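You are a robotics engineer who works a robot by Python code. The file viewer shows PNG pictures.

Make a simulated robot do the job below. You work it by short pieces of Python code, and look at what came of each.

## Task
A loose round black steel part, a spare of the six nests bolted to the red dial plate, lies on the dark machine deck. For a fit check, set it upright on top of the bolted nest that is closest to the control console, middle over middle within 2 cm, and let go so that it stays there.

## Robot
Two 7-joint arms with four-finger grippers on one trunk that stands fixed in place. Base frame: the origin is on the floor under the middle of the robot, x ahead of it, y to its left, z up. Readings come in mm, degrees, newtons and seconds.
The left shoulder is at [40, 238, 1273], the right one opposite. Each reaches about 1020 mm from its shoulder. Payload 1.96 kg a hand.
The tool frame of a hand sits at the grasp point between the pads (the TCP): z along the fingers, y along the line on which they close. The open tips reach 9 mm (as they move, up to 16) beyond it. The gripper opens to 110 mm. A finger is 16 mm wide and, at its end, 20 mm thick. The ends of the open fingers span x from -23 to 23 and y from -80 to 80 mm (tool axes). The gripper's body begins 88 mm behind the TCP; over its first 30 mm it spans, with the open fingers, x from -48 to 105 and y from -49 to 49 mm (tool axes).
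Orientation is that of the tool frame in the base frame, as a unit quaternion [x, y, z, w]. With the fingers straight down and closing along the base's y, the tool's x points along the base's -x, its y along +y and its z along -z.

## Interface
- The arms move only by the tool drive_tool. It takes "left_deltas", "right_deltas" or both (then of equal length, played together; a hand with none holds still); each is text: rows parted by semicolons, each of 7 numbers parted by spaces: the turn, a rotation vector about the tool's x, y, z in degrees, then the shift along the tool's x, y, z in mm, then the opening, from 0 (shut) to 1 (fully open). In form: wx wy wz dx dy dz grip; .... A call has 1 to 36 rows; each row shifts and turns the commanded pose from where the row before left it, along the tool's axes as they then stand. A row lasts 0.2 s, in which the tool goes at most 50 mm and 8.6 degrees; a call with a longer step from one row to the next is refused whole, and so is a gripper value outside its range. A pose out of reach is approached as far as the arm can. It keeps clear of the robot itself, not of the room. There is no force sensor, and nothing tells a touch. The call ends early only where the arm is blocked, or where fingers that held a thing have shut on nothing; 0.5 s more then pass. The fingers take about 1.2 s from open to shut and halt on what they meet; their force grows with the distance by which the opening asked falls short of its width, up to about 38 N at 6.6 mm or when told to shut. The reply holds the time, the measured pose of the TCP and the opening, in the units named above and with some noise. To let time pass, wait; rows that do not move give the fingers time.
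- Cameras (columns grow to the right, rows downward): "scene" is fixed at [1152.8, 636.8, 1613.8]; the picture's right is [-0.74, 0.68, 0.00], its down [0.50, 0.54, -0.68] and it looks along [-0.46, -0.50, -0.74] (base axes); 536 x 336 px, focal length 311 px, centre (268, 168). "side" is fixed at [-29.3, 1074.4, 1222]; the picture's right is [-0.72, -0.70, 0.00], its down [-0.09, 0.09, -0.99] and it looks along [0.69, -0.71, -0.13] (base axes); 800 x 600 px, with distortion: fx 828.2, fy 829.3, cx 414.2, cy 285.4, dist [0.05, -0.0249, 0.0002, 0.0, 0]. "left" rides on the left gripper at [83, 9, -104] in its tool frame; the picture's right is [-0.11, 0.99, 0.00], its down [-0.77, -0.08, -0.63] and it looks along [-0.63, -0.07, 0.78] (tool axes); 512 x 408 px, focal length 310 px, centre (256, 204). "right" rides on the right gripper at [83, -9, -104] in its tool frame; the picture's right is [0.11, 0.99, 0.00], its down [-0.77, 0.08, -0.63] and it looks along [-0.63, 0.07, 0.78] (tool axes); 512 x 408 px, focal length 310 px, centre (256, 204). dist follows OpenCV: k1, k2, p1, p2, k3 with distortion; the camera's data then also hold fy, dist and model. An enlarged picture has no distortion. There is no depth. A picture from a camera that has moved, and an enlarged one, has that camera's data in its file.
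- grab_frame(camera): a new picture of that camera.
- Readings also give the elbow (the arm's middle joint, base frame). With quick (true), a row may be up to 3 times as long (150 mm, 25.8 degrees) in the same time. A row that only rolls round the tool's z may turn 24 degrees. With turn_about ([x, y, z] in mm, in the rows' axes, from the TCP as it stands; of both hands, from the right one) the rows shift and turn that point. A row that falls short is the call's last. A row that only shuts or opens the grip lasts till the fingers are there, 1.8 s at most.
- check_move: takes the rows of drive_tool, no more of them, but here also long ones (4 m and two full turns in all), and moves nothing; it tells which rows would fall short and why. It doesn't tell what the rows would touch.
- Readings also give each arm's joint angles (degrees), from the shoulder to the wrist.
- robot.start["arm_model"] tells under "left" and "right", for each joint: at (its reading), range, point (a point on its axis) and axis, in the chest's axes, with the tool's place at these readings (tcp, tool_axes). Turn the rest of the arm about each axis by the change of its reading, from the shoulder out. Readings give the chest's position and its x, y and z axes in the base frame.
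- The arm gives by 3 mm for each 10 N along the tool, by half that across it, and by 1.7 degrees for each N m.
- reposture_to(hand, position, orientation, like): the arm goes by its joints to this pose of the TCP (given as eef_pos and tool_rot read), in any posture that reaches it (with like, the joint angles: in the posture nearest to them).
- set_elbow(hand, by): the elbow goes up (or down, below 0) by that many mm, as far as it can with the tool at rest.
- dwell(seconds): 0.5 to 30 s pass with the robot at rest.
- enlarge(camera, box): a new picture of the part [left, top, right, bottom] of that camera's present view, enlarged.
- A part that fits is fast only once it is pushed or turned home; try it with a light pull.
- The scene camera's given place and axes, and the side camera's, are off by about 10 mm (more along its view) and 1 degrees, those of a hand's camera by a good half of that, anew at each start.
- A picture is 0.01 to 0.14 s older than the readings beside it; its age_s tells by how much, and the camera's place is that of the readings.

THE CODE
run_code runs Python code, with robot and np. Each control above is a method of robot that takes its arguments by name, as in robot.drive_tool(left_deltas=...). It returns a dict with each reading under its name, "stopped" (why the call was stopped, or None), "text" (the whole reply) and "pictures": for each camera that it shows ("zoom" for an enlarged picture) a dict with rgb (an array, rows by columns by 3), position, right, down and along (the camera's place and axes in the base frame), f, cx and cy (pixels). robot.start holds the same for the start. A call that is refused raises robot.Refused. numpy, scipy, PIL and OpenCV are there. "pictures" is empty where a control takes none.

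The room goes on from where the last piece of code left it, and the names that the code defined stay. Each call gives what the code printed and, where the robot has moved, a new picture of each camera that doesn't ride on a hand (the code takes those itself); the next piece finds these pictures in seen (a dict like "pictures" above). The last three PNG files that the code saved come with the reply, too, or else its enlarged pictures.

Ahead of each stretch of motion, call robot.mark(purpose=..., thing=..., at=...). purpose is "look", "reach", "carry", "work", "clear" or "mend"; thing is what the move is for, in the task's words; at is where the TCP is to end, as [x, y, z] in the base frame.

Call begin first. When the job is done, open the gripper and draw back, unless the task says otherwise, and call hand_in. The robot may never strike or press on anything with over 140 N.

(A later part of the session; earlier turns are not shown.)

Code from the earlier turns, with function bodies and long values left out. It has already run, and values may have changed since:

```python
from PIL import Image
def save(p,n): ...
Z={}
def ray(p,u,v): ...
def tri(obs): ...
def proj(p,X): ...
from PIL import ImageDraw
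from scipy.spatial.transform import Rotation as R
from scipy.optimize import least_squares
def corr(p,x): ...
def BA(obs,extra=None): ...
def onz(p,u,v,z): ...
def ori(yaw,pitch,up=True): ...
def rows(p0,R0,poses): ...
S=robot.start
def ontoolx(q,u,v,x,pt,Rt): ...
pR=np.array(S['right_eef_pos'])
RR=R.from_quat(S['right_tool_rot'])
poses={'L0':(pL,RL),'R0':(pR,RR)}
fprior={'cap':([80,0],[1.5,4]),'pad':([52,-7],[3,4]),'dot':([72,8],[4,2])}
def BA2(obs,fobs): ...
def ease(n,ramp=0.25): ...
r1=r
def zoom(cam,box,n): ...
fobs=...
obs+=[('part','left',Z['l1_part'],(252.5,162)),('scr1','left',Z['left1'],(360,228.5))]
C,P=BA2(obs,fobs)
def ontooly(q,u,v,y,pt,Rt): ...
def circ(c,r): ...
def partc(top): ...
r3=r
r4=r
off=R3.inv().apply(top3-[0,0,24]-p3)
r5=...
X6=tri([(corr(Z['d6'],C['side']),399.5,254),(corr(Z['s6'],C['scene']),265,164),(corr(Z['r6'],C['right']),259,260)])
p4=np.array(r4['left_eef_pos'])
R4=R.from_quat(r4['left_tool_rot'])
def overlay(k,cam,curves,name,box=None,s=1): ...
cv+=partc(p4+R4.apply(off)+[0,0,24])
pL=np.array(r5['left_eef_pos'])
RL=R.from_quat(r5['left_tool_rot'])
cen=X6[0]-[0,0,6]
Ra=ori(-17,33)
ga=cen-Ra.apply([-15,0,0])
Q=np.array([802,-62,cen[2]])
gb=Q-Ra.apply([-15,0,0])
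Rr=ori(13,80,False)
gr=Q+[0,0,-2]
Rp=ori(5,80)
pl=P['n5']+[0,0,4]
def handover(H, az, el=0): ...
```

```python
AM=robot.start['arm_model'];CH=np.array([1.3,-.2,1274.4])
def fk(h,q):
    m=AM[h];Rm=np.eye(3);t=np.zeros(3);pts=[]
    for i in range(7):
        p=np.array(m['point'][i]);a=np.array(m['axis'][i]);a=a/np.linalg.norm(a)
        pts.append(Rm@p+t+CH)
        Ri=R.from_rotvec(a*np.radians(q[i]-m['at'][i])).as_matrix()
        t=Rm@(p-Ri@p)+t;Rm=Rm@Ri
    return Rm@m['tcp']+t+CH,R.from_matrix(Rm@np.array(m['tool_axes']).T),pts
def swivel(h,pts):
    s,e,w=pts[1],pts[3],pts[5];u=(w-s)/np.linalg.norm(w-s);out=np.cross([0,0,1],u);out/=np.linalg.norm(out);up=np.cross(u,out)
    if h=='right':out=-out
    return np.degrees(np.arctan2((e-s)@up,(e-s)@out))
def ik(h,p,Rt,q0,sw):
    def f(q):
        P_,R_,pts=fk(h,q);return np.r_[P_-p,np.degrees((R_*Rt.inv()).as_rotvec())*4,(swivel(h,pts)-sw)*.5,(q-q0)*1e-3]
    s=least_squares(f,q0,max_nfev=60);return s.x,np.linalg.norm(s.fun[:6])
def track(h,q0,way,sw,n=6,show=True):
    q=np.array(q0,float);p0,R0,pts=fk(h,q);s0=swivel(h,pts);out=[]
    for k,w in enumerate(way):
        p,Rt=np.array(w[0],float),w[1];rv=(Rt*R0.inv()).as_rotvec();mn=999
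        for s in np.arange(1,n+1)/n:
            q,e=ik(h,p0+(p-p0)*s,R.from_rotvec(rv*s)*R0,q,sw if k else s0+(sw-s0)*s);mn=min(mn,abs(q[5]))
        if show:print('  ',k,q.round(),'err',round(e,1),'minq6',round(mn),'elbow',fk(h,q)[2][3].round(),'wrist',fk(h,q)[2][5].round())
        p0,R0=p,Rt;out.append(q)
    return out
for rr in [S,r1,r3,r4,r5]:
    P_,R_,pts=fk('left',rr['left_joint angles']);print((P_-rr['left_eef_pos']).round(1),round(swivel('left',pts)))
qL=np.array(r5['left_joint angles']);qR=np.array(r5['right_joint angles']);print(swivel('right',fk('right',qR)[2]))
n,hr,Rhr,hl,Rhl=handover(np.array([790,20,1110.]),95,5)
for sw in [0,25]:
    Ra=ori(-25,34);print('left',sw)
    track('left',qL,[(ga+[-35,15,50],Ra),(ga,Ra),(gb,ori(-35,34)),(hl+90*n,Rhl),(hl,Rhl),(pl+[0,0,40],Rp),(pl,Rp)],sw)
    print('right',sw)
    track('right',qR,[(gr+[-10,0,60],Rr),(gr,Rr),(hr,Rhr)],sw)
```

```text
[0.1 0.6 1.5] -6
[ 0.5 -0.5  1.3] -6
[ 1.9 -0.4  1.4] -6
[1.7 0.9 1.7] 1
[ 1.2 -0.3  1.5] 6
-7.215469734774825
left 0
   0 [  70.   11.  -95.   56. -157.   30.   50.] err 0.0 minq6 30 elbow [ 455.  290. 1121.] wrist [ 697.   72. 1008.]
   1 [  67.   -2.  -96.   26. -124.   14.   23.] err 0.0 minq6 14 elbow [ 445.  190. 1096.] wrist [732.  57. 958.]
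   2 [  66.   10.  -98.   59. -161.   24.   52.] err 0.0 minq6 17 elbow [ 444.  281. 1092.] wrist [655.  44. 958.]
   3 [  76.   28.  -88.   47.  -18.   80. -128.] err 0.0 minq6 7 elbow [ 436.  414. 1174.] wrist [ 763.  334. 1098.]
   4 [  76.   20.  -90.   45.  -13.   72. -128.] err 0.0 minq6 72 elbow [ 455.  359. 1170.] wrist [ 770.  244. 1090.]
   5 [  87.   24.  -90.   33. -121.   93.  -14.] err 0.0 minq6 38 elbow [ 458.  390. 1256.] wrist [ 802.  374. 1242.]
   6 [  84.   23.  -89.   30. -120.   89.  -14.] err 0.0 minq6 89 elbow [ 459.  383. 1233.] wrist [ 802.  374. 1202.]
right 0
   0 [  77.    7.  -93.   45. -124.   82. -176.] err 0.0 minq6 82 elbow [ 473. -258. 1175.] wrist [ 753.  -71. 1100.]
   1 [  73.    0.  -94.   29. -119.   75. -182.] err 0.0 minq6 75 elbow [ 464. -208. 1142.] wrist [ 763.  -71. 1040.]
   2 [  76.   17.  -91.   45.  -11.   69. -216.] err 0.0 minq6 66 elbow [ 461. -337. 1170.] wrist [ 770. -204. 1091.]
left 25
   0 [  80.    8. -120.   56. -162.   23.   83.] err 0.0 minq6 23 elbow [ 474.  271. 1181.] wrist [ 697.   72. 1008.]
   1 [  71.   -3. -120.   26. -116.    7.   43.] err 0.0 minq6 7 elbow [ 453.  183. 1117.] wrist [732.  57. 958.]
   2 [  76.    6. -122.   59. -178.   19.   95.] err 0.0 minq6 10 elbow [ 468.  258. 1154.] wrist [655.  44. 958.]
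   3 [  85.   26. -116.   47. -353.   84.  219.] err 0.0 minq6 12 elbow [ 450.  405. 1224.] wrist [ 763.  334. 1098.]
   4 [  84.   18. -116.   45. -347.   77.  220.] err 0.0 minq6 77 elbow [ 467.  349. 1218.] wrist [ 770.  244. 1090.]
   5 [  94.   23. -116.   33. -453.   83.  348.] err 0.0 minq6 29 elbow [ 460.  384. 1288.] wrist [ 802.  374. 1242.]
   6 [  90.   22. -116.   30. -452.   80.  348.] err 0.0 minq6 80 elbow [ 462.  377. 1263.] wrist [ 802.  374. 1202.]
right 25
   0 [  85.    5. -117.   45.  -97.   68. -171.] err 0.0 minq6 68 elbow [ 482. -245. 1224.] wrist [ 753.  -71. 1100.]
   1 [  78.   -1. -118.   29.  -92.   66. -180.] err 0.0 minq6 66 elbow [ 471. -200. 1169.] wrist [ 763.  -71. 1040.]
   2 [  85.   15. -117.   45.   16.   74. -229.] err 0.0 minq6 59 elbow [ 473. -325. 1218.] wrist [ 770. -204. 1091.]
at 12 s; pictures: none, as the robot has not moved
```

```python
Ra=ori(14,43);ga=cen-Ra.apply([-15,0,0]);Q=np.array([802,-62,cen[2]]);gb=Q-Ra.apply([-15,0,0])
Rr=ori(13,80)
H=np.array([790,10,1080.]);n,hr,Rhr,hl,Rhl=handover(H,95,15);wait=hl+110*n
prea=ga+[-36,-9,50]
print(ga,gb,wait, (ga+Ra.apply([-23,0,16]))[2])
midL=(np.array([815,110,1060.]),ori(-55,42))
track('left',qL,[midL,(wait,Rhl),(hl,Rhl),(pl+[0,0,40],Rp),(pl,Rp)],3)
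midR=((pR+prea)/2+[0,0,30],R.from_rotvec((Ra*ori(14,90).inv()).as_rotvec()/2)*ori(102,90))
track('right',qR,[midR,(prea,Ra),(ga,Ra),(gb,Ra),(gr,Rr),(gr+[-5,0,60],Rr),(hr,Rhr)],-6)
Lr=[(*midL,.4)]+[(wait,Rhl,.8)]*6+[(hl,Rhl,.8),(hl,Rhl,.5),(hl,Rhl,.5),(hl+50*n,Rhl,.5),(pl+[0,0,40],Rp,.5),(pl,Rp,.5)]
Rr_=[(*midR,.9),(prea,Ra,.8),(ga,Ra,.8),(gb,Ra,.5),(gr,Rr,.8),(gr+[-5,0,60],Rr,.5),(hr,Rhr,.5),(hr,Rhr,.5),(hr,Rhr,.5),(hr,Rhr,.8),(hr,Rhr,.8),(hr,Rhr,.8),(hr,Rhr,.8)]
print(robot.check_move(left_deltas=rows(pL,RL,Lr),right_deltas=rows(pR,RR,Rr_))['text'])
```

```text
[904.93 -17.83 828.67] [811.93 -59.53 828.67] [ 780.91  113.92 1107.95] 800.9371966260468
   0 [ 87.  32. -93.  71. -85.  45. -36.] err 0.0 minq6 38 elbow [ 434.  442. 1249.] wrist [ 718.  249. 1212.]
   1 [  79.   30.  -92.   50.  -24.   75. -121.] err 0.0 minq6 42 elbow [ 435.  428. 1198.] wrist [ 761.  340. 1128.]
   2 [  78.   20.  -93.   46.  -19.   68. -121.] err 0.0 minq6 68 elbow [ 458.  357. 1181.] wrist [ 770.  234. 1099.]
   3 [  88.   24.  -93.   33. -118.   92.  -14.] err 0.0 minq6 40 elbow [ 458.  390. 1260.] wrist [ 802.  374. 1242.]
   4 [  85.   23.  -92.   30. -117.   88.  -13.] err 0.0 minq6 88 elbow [ 459.  383. 1237.] wrist [ 802.  374. 1202.]
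   0 [  83.   29.  -84.  104. -146.  100.  -57.] err 0.0 minq6 100 elbow [ 444. -421. 1232.] wrist [ 562.  -98. 1254.]
   1 [  70.   10.  -89.   55. -155.   47.   41.] err 0.0 minq6 47 elbow [ 455. -286. 1122.] wrist [ 707.  -67. 1034.]
   2 [  67.   -2.  -89.   26. -136.   31.   27.] err 0.0 minq6 31 elbow [ 449. -191. 1105.] wrist [743. -58. 984.]
   3 [  64.   18.  -89.   69. -166.   50.   50.] err 0.0 minq6 36 elbow [ 430. -344. 1087.] wrist [ 650. -100.  984.]
   4 [  72.    0.  -88.   29. -126.   77.   -4.] err 0.0 minq6 54 elbow [ 462. -208. 1136.] wrist [ 764.  -71. 1040.]
   5 [  75.    6.  -87.   43. -130.   85.    1.] err 0.0 minq6 78 elbow [ 471. -251. 1164.] wrist [ 759.  -71. 1100.]
   6 [ 70.  13. -85.  34. -12.  81. -45.] err 0.0 minq6 69 elbow [ 454. -303. 1124.] wrist [ 769. -207. 1022.]
every row is in reach
at 12 s; pictures: scene, side
```

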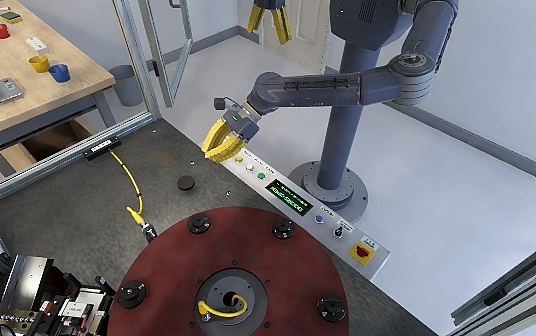

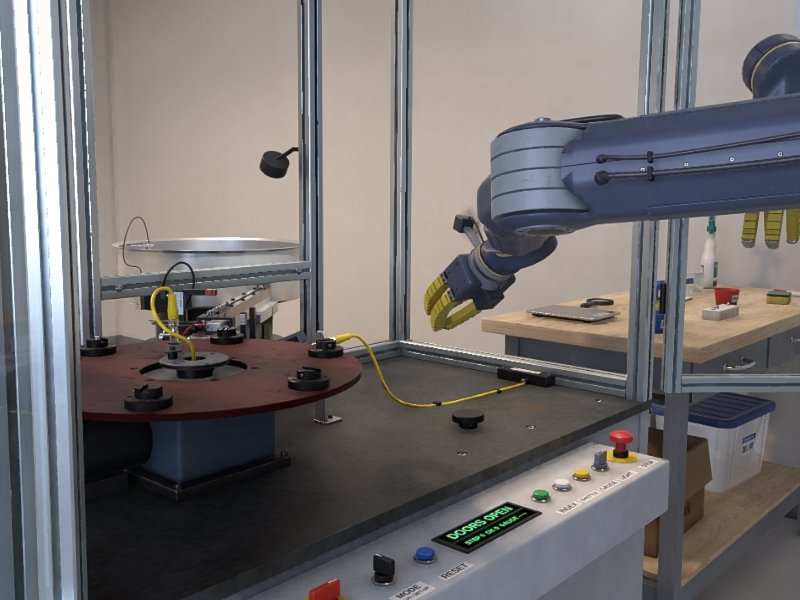

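```python
ga=cen-Ra.apply([-15,0,2]);prea=ga+[-30,-7.5,45]
Rd=ori(14,90);tw=(Rd*RR.inv()).as_rotvec();sw=(Ra*Rd.inv()).as_rotvec();print(np.degrees(tw))
ctrl=np.array([700,-90,1040.])
pathR=[((1-s)**2*pR+2*s*(1-s)*ctrl+s*s*prea,R.from_rotvec(sw*s)*R.from_rotvec(tw*s)*RR,1-.24*s) for s in ease(27,.2)]
z0=RL.apply([0,0,1]);y0=np.degrees(np.arctan2(z0[1],z0[0]));pt0=-np.degrees(np.arcsin(z0[2]));e0=(ori(y0,pt0).inv()*RL).as_rotvec()
pathL=[(pL+(wait-pL)*s,ori(y0+(-85-y0)*s,pt0+(5-pt0)*s**3)*R.from_rotvec(e0*(1-s)),.78*min(1,.2+s)) for s in ease(22,.35)]
pathL+=[pathL[-1]]*5
tL,tR=rows(pL,RL,pathL),rows(pR,RR,pathR)
def mx(t):
    A=np.array([[float(v) for v in r.split()] for r in t.split(';')]);return np.linalg.norm(A[:,:3],axis=1).max(),np.linalg.norm(A[:,3:6],axis=1).max()
print(mx(tL),mx(tR))
ck=robot.check_move(left_deltas=tL,right_deltas=tR)['text'];print(ck)
if 'every row' in ck:
    robot.mark(purpose='mend',thing='loose round black steel part',at=prea.tolist())
    r=robot.drive_tool(left_deltas=tL,right_deltas=tR);print(r['text']);cL=(wait,Rhl);cR=(prea,Ra);r7=r
    zoom('right',[110,70,390,293],'r7');zoom('side',[420,350,540,440],'d7');zoom('scene',[150,140,246,200],'s7')
```

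```text
[  -0.2     0.15 -176.1 ]
(np.float64(5.537068538495799), np.float64(6.944488534082261)) (np.float64(7.888443445953073), np.float64(24.618453667929675))
every row is in reach
time_s: 18.1
left_eef_pos: [781.7, 114.7, 1107.2]
left_tool_rot: [0.544, -0.499, 0.497, 0.456]
left_opening: 86.4
left_joint angles: [69.8, 27.6, -65.2, 49.4, -51.2, 79.5, -111.1]
left_elbow: [425.9, 415.7, 1145.7]
right_eef_pos: [874.1, -25.7, 875.8]
right_tool_rot: [0.911, 0.112, 0.395, -0.047]
right_opening: 85.5
right_joint angles: [67.0, 9.1, -81.9, 52.9, -156.9, 49.1, 34.6]
right_elbow: [449.3, -276.5, 1106.9]
left joints allow a turn about the tool's z of: [60.0, -320.0]
right joints allow a turn about the tool's z of: [140.0, -260.0]
chest position: [1.3, -0.2, 1274.4]
chest axes: [[1.0, 0.0, 0.0], [0.0, 1.0, 0.0], [0.0, 0.0, 1.0]]
at 18 s; pictures: scene, side, r7.png, d7.png, s7.png
```

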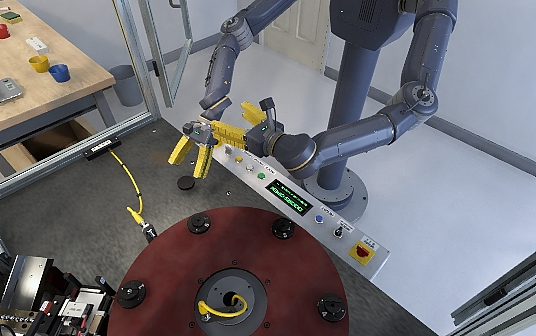

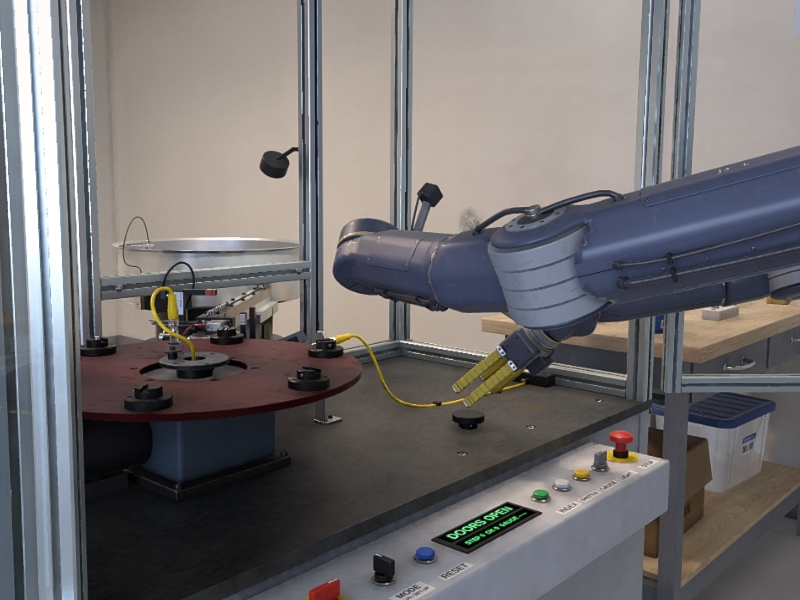

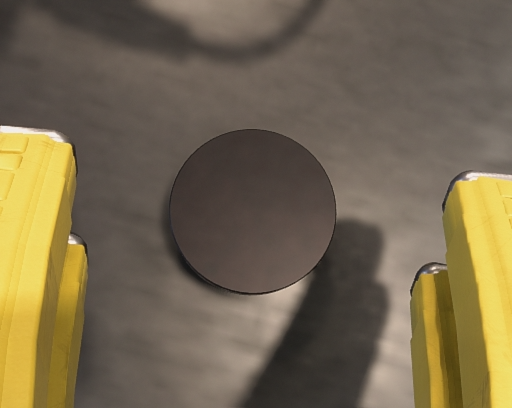

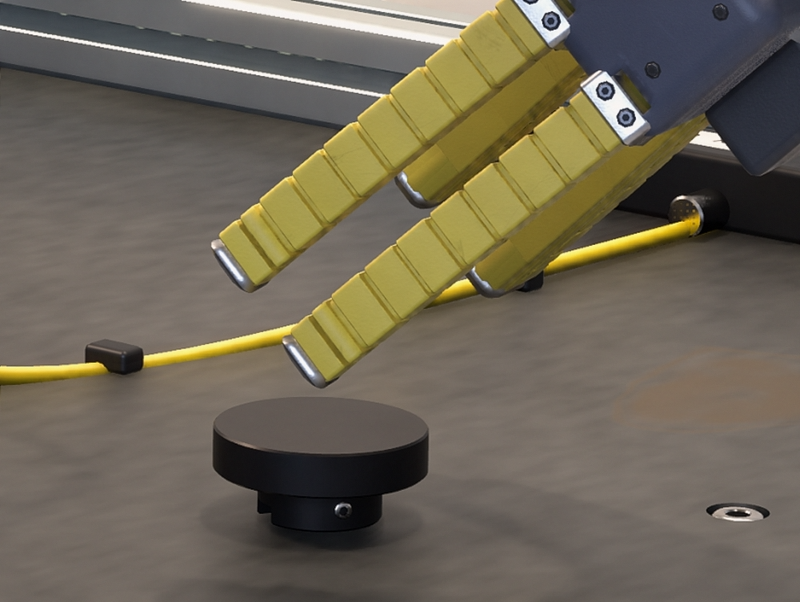

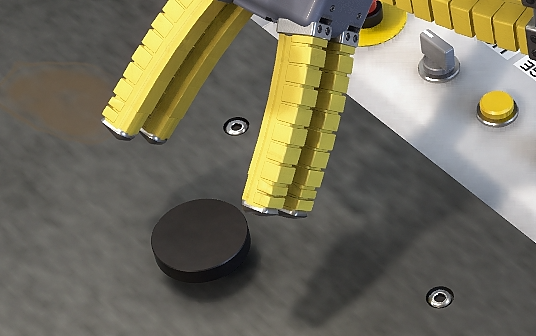

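```python
def pose(r,h):return np.array(r[h+'_eef_pos']),R.from_quat(r[h+'_tool_rot'])
poses['R1']=pose(r7,'right');fprior['cap2']=([62,8],[2,1])
fobs+=[('R1','cap2',15,-1,'side','d7',(235,264)),('R1','cap2',-15,-1,'side','d7',(308,359)),('R1','cap2',15,-1,'scene','s7',(268,208)),('R1','cap2',-15,-1,'scene','s7',(299,211)),('R1','cap2',21,1,'scene','s7',(101,120))]
Z['r7']['sd']=.003
obs+=[('part6','side',Z['d6'],(399.5,254)),('part6','scene',Z['s6'],(265,164)),('part6','right',Z['r6'],(259,260)),('part6','right',Z['r7'],(253,210))]
C,P=BA2(obs,fobs)
```

```text
cost 23.11208789813387 104
scene [  0.36  -0.2  -14.9    0.02   1.01  -0.73]
side [-1.23  3.53  7.37  0.52  0.09 -0.54]
right [ 3.07 -4.34 -3.33 -0.42 -0.07 -0.13]
left [-4.32  7.76 -5.49 -0.16 -0.58  0.14]
blue [641.2 357.  775.9] [1.  0.7 1.1]
foot [1089.1  130.5  810.4] [1.9 1.  1.6]
green [657.1  93.8 775.9] [0.8 0.6 1.1]
n5 [841.4 377.2 973.6] [1.1 0.7 1.1]
n6 [987.  225.9 973.6] [1.2 0.7 1.1]
part [886.  -68.6 823.8] [0.9 0.7 1.2]
part6 [893.9 -20.1 823.8] [0.9 0.7 1.1]
scr1 [ 818.1 -102.1  799.8] [0.8 0.8 1.1]
scr2 [806.2  97.  799.8] [0.8 0.6 1.1]
yel [664.4 -25.8 776. ] [0.8 0.6 1.1]
{'L0': array([0.1, 0.1, 0. ]), 'R0': array([ 0.5,  0.3, -0.3]), 'L1': array([ 0.1, -0.6,  0.3]), 'R1': array([-0.2, -0.5,  0.1])} {'cap': array([79.5,  0. ]), 'pad': array([54.6, -7.1]), 'dot': array([72.3,  9.1]), 'cap1': array([64.7,  6.8]), 'cap2': array([61.8,  7.7])}
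at 18 s; pictures: none, as the robot has not moved
```

```python
cen=P['part6']-[0,0,6];ga=cen-Ra.apply([-15,0,2])+[1,.3,-.5]
robot.mark(purpose='mend',thing='loose round black steel part',at=ga.tolist())
r=robot.drive_tool(right_deltas=rows(*cR,[(prea+(ga-prea)*s,Ra,.76) for s in ease(7,.45)]+[(ga,Ra,0)]));print(r['text']);cR=(ga,Ra);r8=r;print(ga)
zoom('right',[110,70,390,293],'r8');zoom('side',[420,360,540,450],'d8');zoom('scene',[150,150,246,210],'s8')
```

```text
time_s: 21.2
left_eef_pos: [781.7, 114.7, 1107.2]
left_tool_rot: [0.544, -0.499, 0.497, 0.456]
left_opening: 86.4
left_joint angles: [69.8, 27.6, -65.2, 49.3, -51.2, 79.5, -111.1]
left_elbow: [425.9, 415.7, 1145.7]
right_eef_pos: [903.3, -17.4, 828.4]
right_tool_rot: [0.91, 0.113, 0.395, -0.048]
right_opening: 55.0
right_joint angles: [65.2, -1.6, -78.3, 27.5, -145.3, 34.6, 23.0]
right_elbow: [442.7, -194.2, 1094.1]
right joints allow a turn about the tool's z of: [160.0, -220.0]
chest position: [1.3, -0.3, 1274.4]
chest axes: [[1.0, 0.0, 0.0], [0.0, 1.0, 0.0001], [0.0, -0.0001, 1.0]]
[903.43 -17.66 829.68]
at 21 s; pictures: scene, side, r8.png, d8.png, s8.png
```

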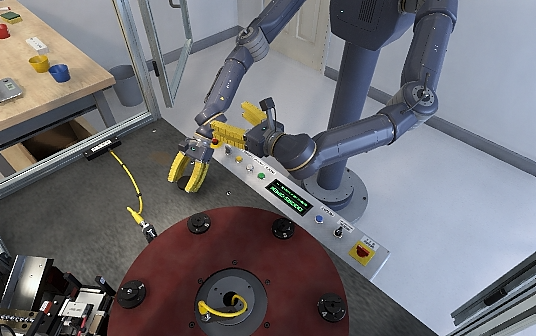

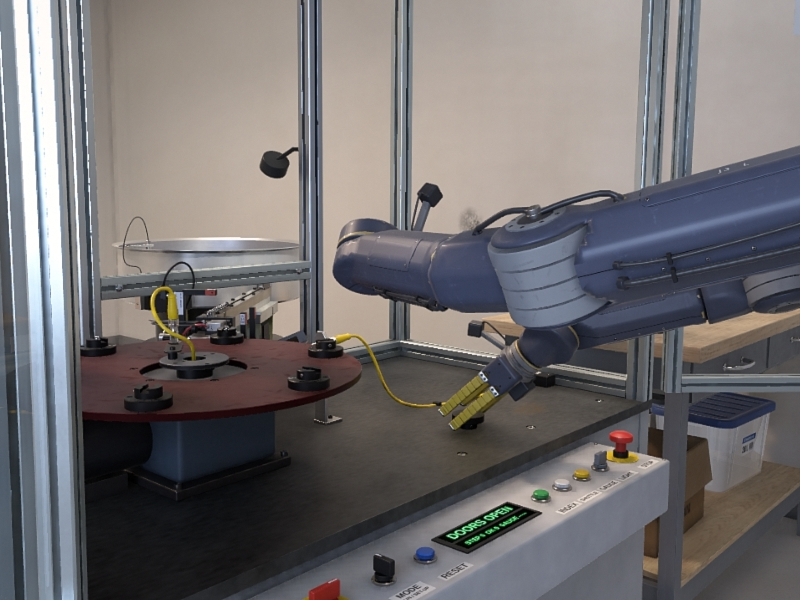

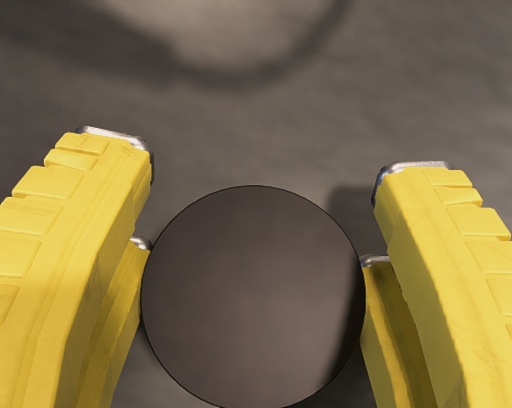

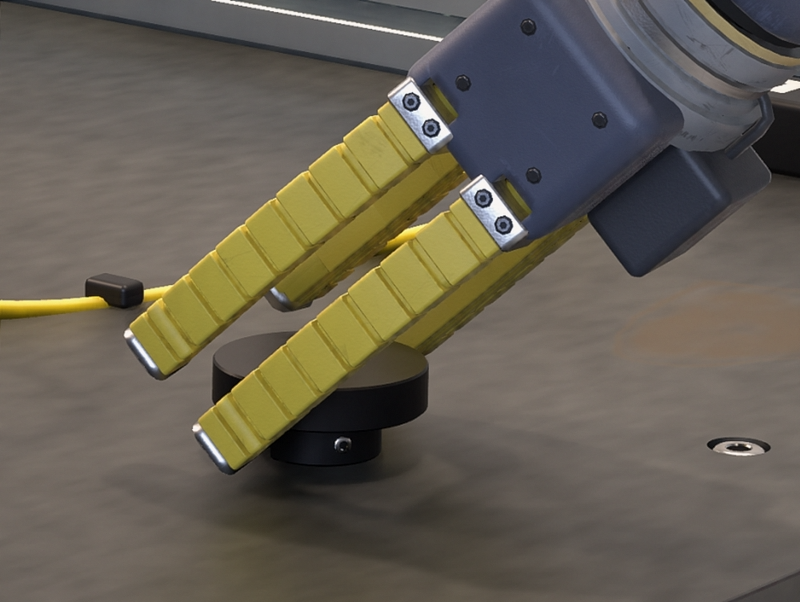

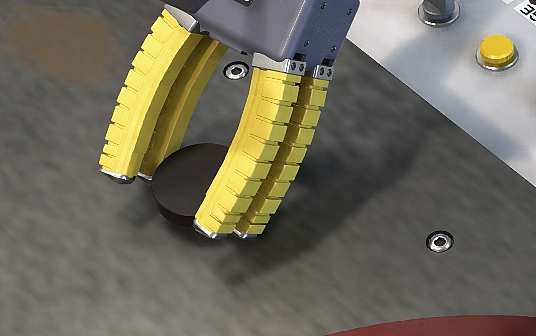

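```python
Rb=ori(22,43);Q=np.array([802,-64,cen[2]]);gb=Q-Rb.apply([-15,0,2])+[0,0,-.5]
ss=ease(12,.35)
path=[(ga+(gb-ga)*s+[0,0,5*min(1,(i+1)/2,(11-i)/2)],ori(14+8*s,43),0) for i,s in enumerate(ss)]
t=rows(*cR,path);ck=robot.check_move(right_deltas=t)['text'];print(ck)
if 'every row' in ck:
    robot.mark(purpose='mend',thing='loose round black steel part',at=gb.tolist())
    r=robot.drive_tool(right_deltas=t);print(r['text']);cR=(gb,Rb);r9=r;print(gb)
    zoom('right',[110,70,390,293],'r9');zoom('side',[470,370,590,460],'d9');zoom('scene',[160,135,256,195],'s9')
```

```text
every row is in reach
time_s: 23.9
left_eef_pos: [781.8, 114.7, 1107.1]
left_tool_rot: [0.543, -0.5, 0.496, 0.457]
left_opening: 86.4
left_joint angles: [69.8, 27.6, -65.2, 49.4, -51.2, 79.5, -111.1]
left_elbow: [425.9, 415.7, 1145.7]
right_eef_pos: [810.3, -60.6, 829.2]
right_tool_rot: [0.9, 0.173, 0.394, -0.075]
right_opening: 55.0
right_joint angles: [60.6, 19.7, -81.5, 68.7, -160.1, 45.9, 34.2]
right_elbow: [413.4, -356.4, 1064.5]
right joints allow a turn about the tool's z of: [150.0, -270.0]
chest position: [1.5, -0.2, 1274.4]
chest axes: [[1.0, 0.0, -0.0001], [0.0, 1.0, 0.0], [0.0001, 0.0, 1.0]]
[810.13 -60.72 829.68]
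at 24 s; pictures: scene, side, r9.png, d9.png, s9.png
```

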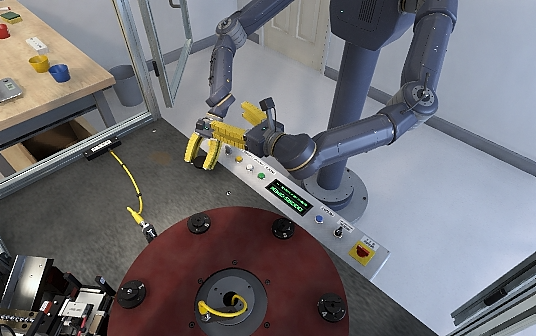

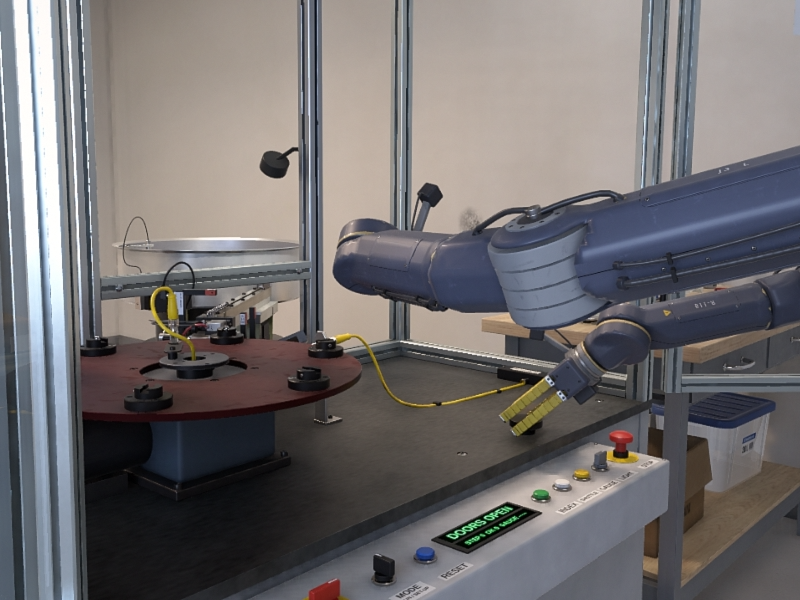

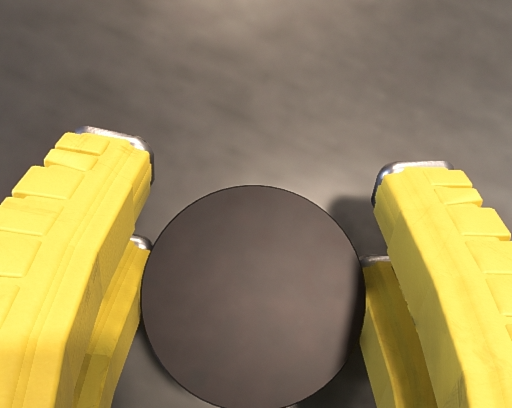

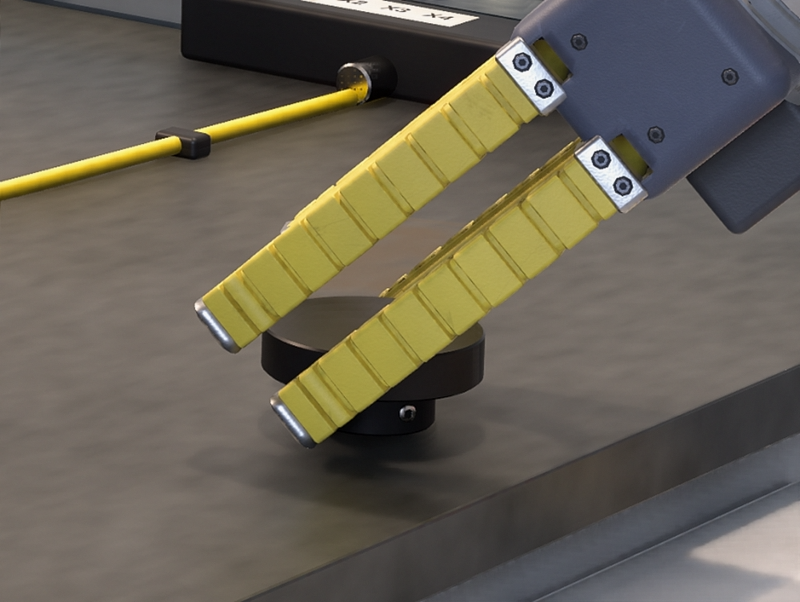

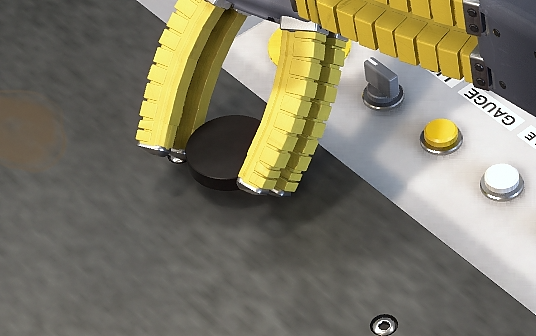

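```python
Qm=onz(corr(Z['r9'],C['right']),253.5,296,824.3);print(Qm, onz(corr(Z['r8'],C['right']),253.5,296,823.8))
Rr=ori(13,81);gr=np.array([Qm[0],Qm[1],820.3])-[.6,.15,0]
ss=ease(8,.35)
path=[(gb-[0,0,1],Rb,0),(gb-[0,0,1],Rb,.7)]+[(gb-[0,0,1]+(gr-gb+[0,0,1])*s+[0,0,3*np.sin(np.pi*s)],ori(22-9*s,43+38*s),.7) for s in ss]
t=rows(*cR,path);print(mx(t));ck=robot.check_move(right_deltas=t)['text'];print(ck)
if 'every row' in ck:
    robot.mark(purpose='mend',thing='loose round black steel part',at=gr.tolist())
    r=robot.drive_tool(right_deltas=t);print(r['text']);cR=(gr,Rr);r10=r;print(gr)
    zoom('right',[110,70,390,293],'r10');zoom('side',[470,370,590,460],'d10');zoom('scene',[160,135,256,195],'s10')
```

```text
[801.15 -64.61 824.3 ] [894.27 -20.5  823.8 ]
(np.float64(6.489935438816013), np.float64(2.9812909955252604))
every row is in reach
time_s: 27.0
left_eef_pos: [781.8, 114.9, 1107.2]
left_tool_rot: [0.544, -0.5, 0.496, 0.457]
left_opening: 86.4
left_joint angles: [69.8, 27.6, -65.2, 49.3, -51.2, 79.5, -111.1]
left_elbow: [425.9, 415.7, 1145.7]
right_eef_pos: [798.8, -63.8, 820.4]
right_tool_rot: [0.991, 0.111, 0.077, -0.01]
right_opening: 77.1
right_joint angles: [72.6, 0.2, -90.2, 28.7, -123.0, 78.2, -4.4]
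right_elbow: [464.0, -207.7, 1142.6]
right joints allow a turn about the tool's z of: [180.0, -170.0]
chest position: [1.3, -0.0, 1274.4]
chest axes: [[1.0, 0.0, 0.0], [0.0, 1.0, -0.0002], [0.0, 0.0002, 1.0]]
[800.55 -64.76 820.3 ]
at 27 s; pictures: scene, side, r10.png, d10.png, s10.png
```

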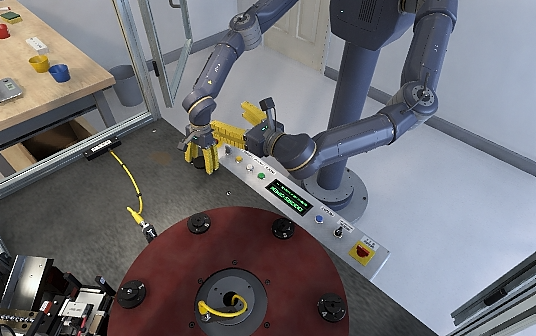

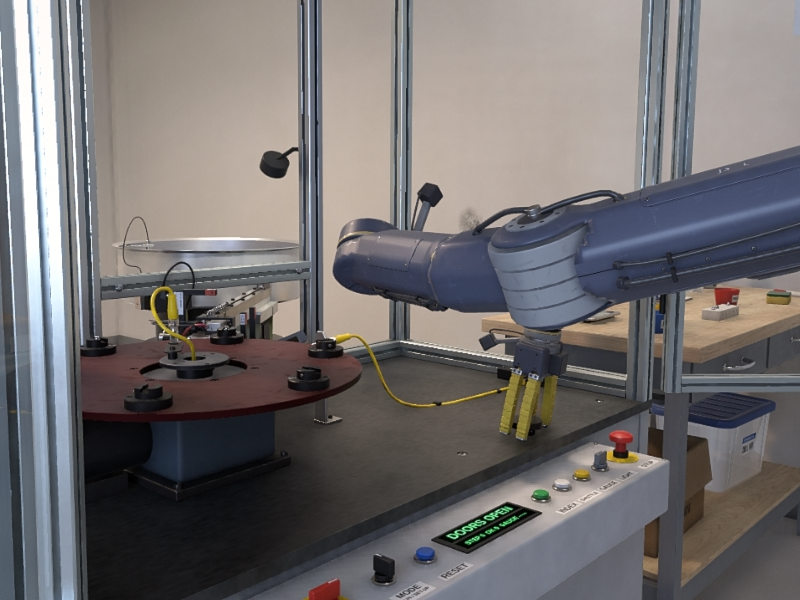

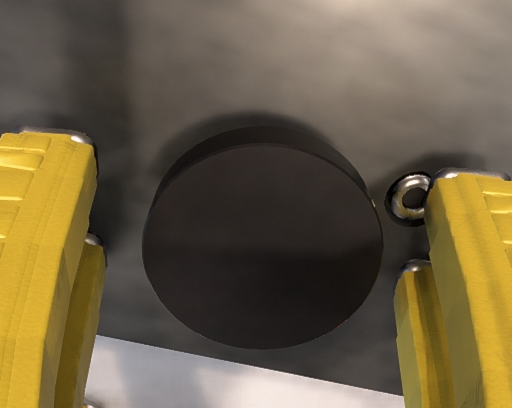

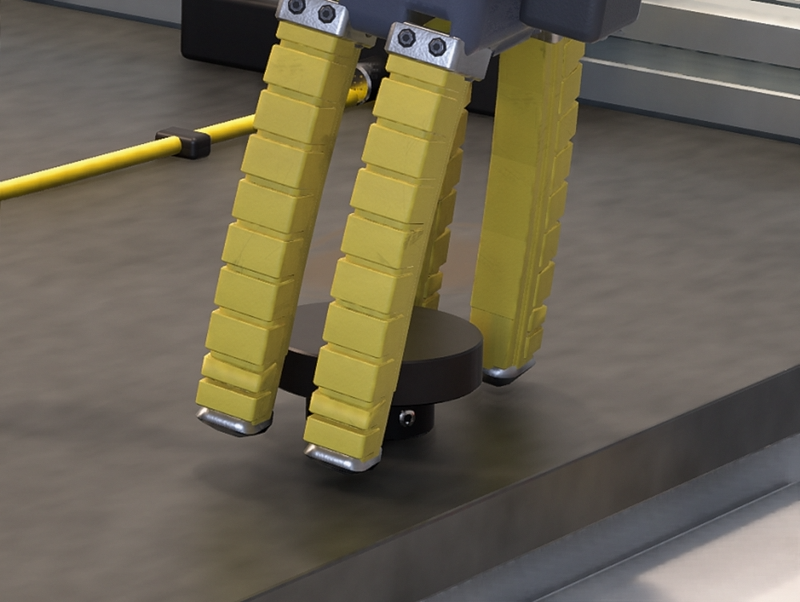

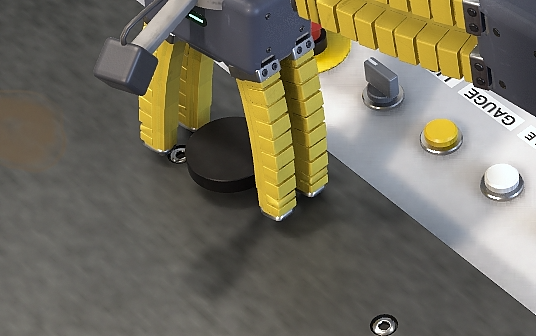

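```python
def fitcirc(q,pts,z):
    X=np.array([onz(q,*p,z) for p in pts]);s=least_squares(lambda c:np.linalg.norm(X[:,:2]-c[:2],axis=1)-c[2],[*X[:,:2].mean(0),28]);return s.x
c=fitcirc(corr(Z['r10'],C['right']),[(142,245),(384,245),(262,142),(262,349),(176,318),(347,318)],823.8);print(c)
p10,R10=pose(r10,'right');print(R10.inv().apply([c[0],c[1],814]-p10))
print(tri([(corr(Z['s10'],C['scene']),235,148),(corr(Z['d10'],C['side']),371,332)]))
cv=[circ(np.array([c[0],c[1],z]),28.5) for z in(823.8,811.8)]+[circ(np.array([c[0],c[1],799.8]),16.6)]
for sy in(-1,1):
    for x in(-15,15):cv.append(p10+R10.apply([[x-8,sy*38.5,9],[x+8,sy*38.5,9],[x+8,sy*39,-5],[x-8,sy*39,-5],[x-8,sy*38.5,9]]))
overlay('d10','side',cv,'o1.png',(150,240,600,500),2);overlay('s10','scene',cv,'o2.png',(120,60,350,240),4);overlay('r10','right',cv,'o3.png',(40,90,490,380),2)
```

```text
[801.94 -64.13  27.98]
[1.96 1.04 6.78]
(array([799.8, -61.4, 824.8]), [0.2, 0.2])
at 27 s; pictures: o1.png, o2.png, o3.png
```

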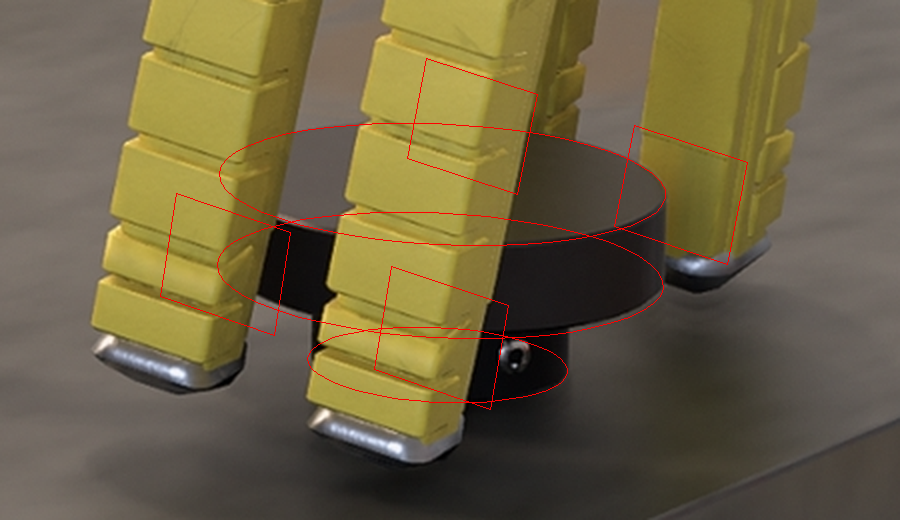

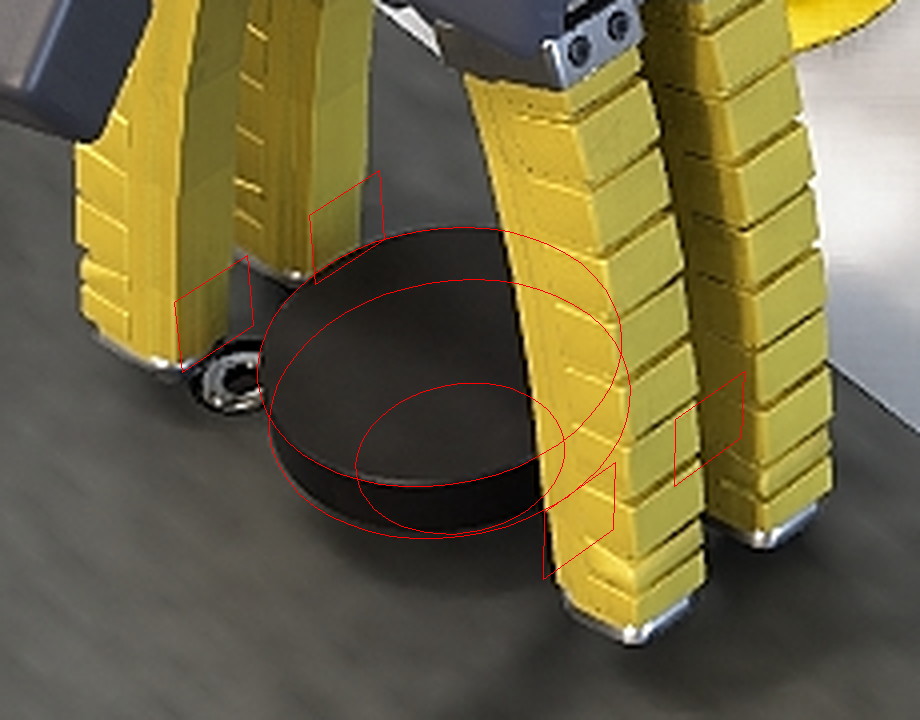

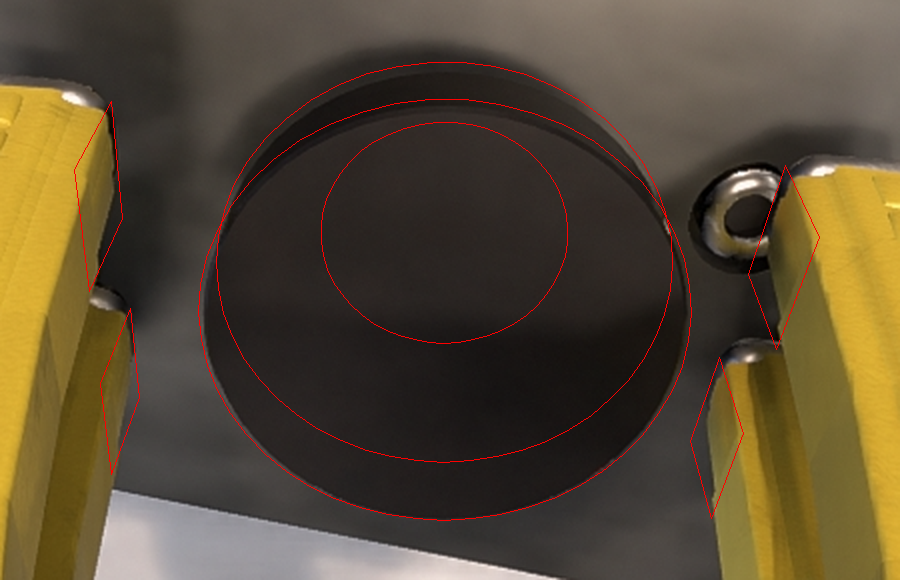

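```python
gr2=gr+[2.2,0,-1.0]
robot.mark(purpose='mend',thing='loose round black steel part',at=gr2.tolist())
r=robot.drive_tool(right_deltas=rows(*cR,[(gr2,Rr,.62),(gr2,Rr,0)]));cR=(gr2,Rr);r11=r
print(r['right_eef_pos'],r['right_opening'],gr2,r['stopped'])
zoom('right',[110,70,390,293],'r11')
if 50<r['right_opening']<58:
    up=gr2+[0,3,20]
    robot.mark(purpose='mend',thing='loose round black steel part',at=up.tolist())
    r=robot.drive_tool(right_deltas=rows(*cR,[(gr2+(up-gr2)*s,Rr,0) for s in ease(5,.5)]));cR=(up,Rr);r12=r
    print(r['right_eef_pos'],r['right_opening'],up,r['stopped'])
    zoom('right',[110,70,390,293],'r12');zoom('side',[470,370,590,460],'d12')
```

```text
[801.9, -64.0, 819.5] 48.5 [802.75 -64.76 819.3 ] None
at 28 s; pictures: scene, side, r11.png
```

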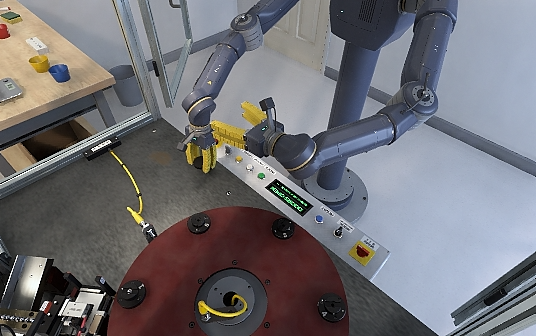

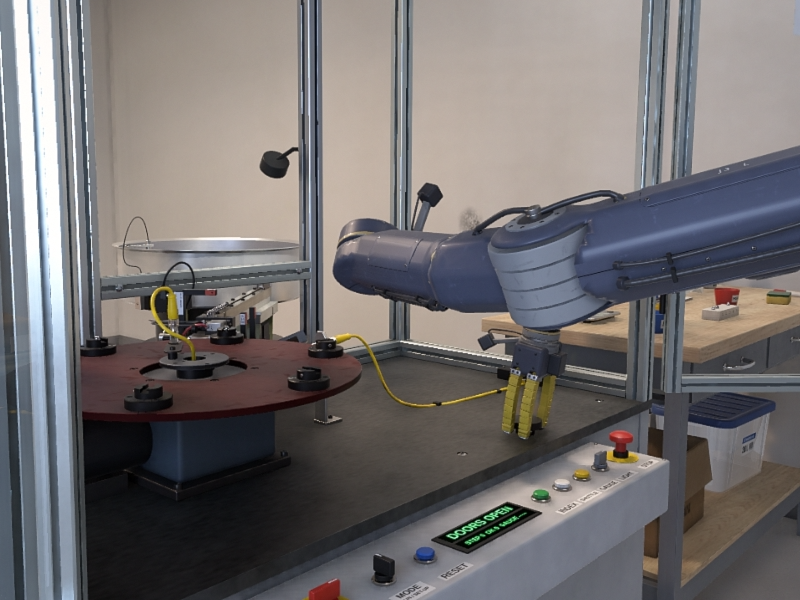

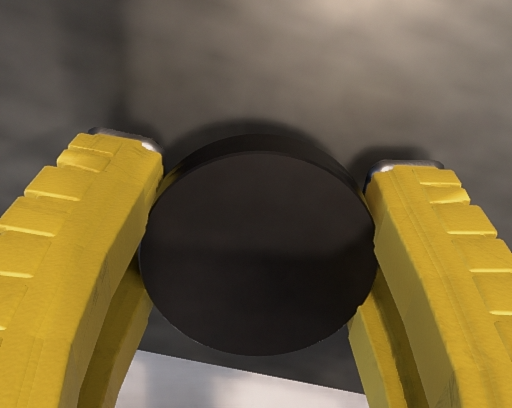

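```python
up=gr2+[0,3,20]
robot.mark(purpose='mend',thing='loose round black steel part',at=up.tolist())
r=robot.drive_tool(right_deltas=rows(*cR,[(gr2+(up-gr2)*s,Rr,0) for s in ease(5,.5)]));cR=(up,Rr);r12=r
print(r['right_eef_pos'],r['right_opening'],up,r['stopped'])
zoom('right',[110,70,390,293],'r12');zoom('side',[470,370,590,460],'d12')
a=Z['r11']['rgb'].astype(float).mean(2);b=Z['r12']['rgb'].astype(float).mean(2)
Image.fromarray((255*(np.stack([a,b,b],-1)/255)**.5).astype('uint8')).resize((1024,816)).save('cmp.png')
```

```text
[800.8, -60.6, 840.7] 48.5 [802.75 -61.76 839.3 ] None
at 30 s; pictures: scene, side, r12.png, d12.png, cmp.png
```

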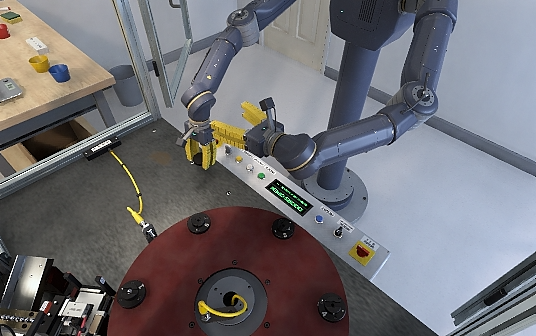

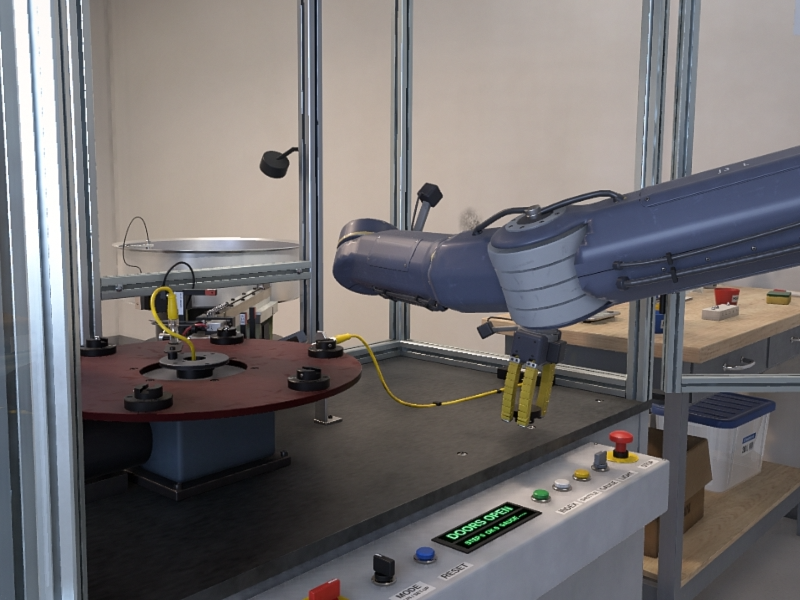

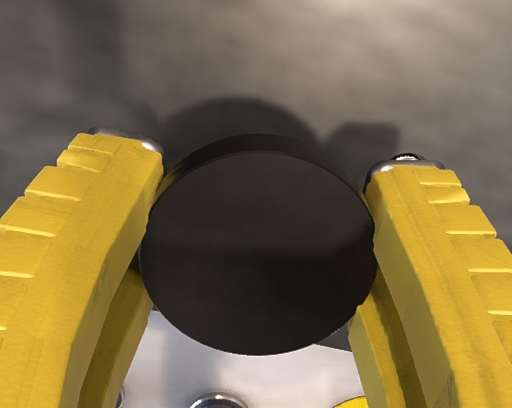

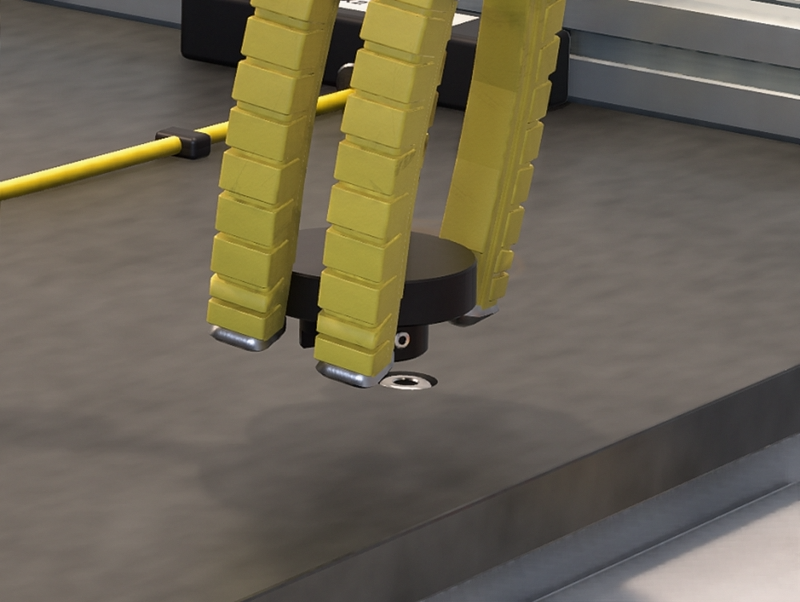

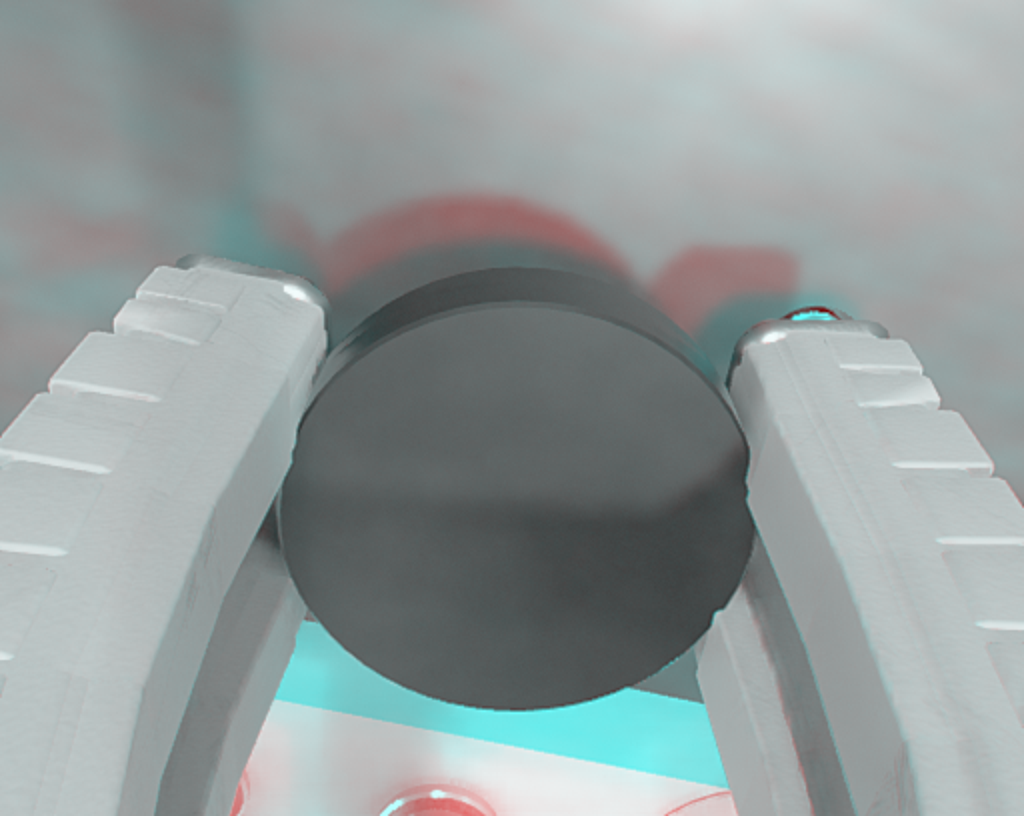

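```python
n,hr,Rhr,hl,Rhl=handover(H,95,15);hr=H-Rhr.apply([0,0,1.7])
rv=(Rhr*Rr.inv()).as_rotvec()
path=[(up+(hr-up)*s+np.array([6,15,0])*np.sin(np.pi*s),R.from_rotvec(rv*s)*Rr,0) for s in ease(22,.35)]
t=rows(*cR,path);print(mx(t));ck=robot.check_move(right_deltas=t)['text'];print(ck)
if 'every row' in ck:
    robot.mark(purpose='mend',thing='loose round black steel part',at=hr.tolist())
    r=robot.drive_tool(right_deltas=t);print(r['text']);cR=(hr,Rhr);r13=r;print(hr)
    zoom('right',[110,70,390,293],'r13');zoom('left',[130,20,410,243],'l13');zoom('scene',[150,95,270,170],'s13')
```

```text
(np.float64(6.406948181466742), np.float64(15.818818223875006))
every row is in reach
time_s: 34.5
left_eef_pos: [781.7, 114.8, 1107.2]
left_tool_rot: [0.544, -0.5, 0.496, 0.457]
left_opening: 86.4
left_joint angles: [69.8, 27.6, -65.2, 49.3, -51.2, 79.5, -111.1]
left_elbow: [425.9, 415.7, 1145.7]
right_eef_pos: [789.5, 9.6, 1079.5]
right_tool_rot: [-0.608, 0.035, -0.012, 0.793]
right_opening: 48.5
right_joint angles: [60.1, 6.3, -37.1, 31.3, -64.9, 89.3, -33.0]
right_elbow: [438.3, -266.0, 1075.3]
right joints allow a turn about the tool's z of: [210.0, -140.0]
chest position: [1.3, -0.2, 1274.4]
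chest axes: [[1.0, 0.0, 0.0], [0.0, 1.0, 0.0], [0.0, 0.0, 1.0]]
[ 789.88    8.36 1079.57]
at 35 s; pictures: scene, side, r13.png, l13.png, s13.png
```

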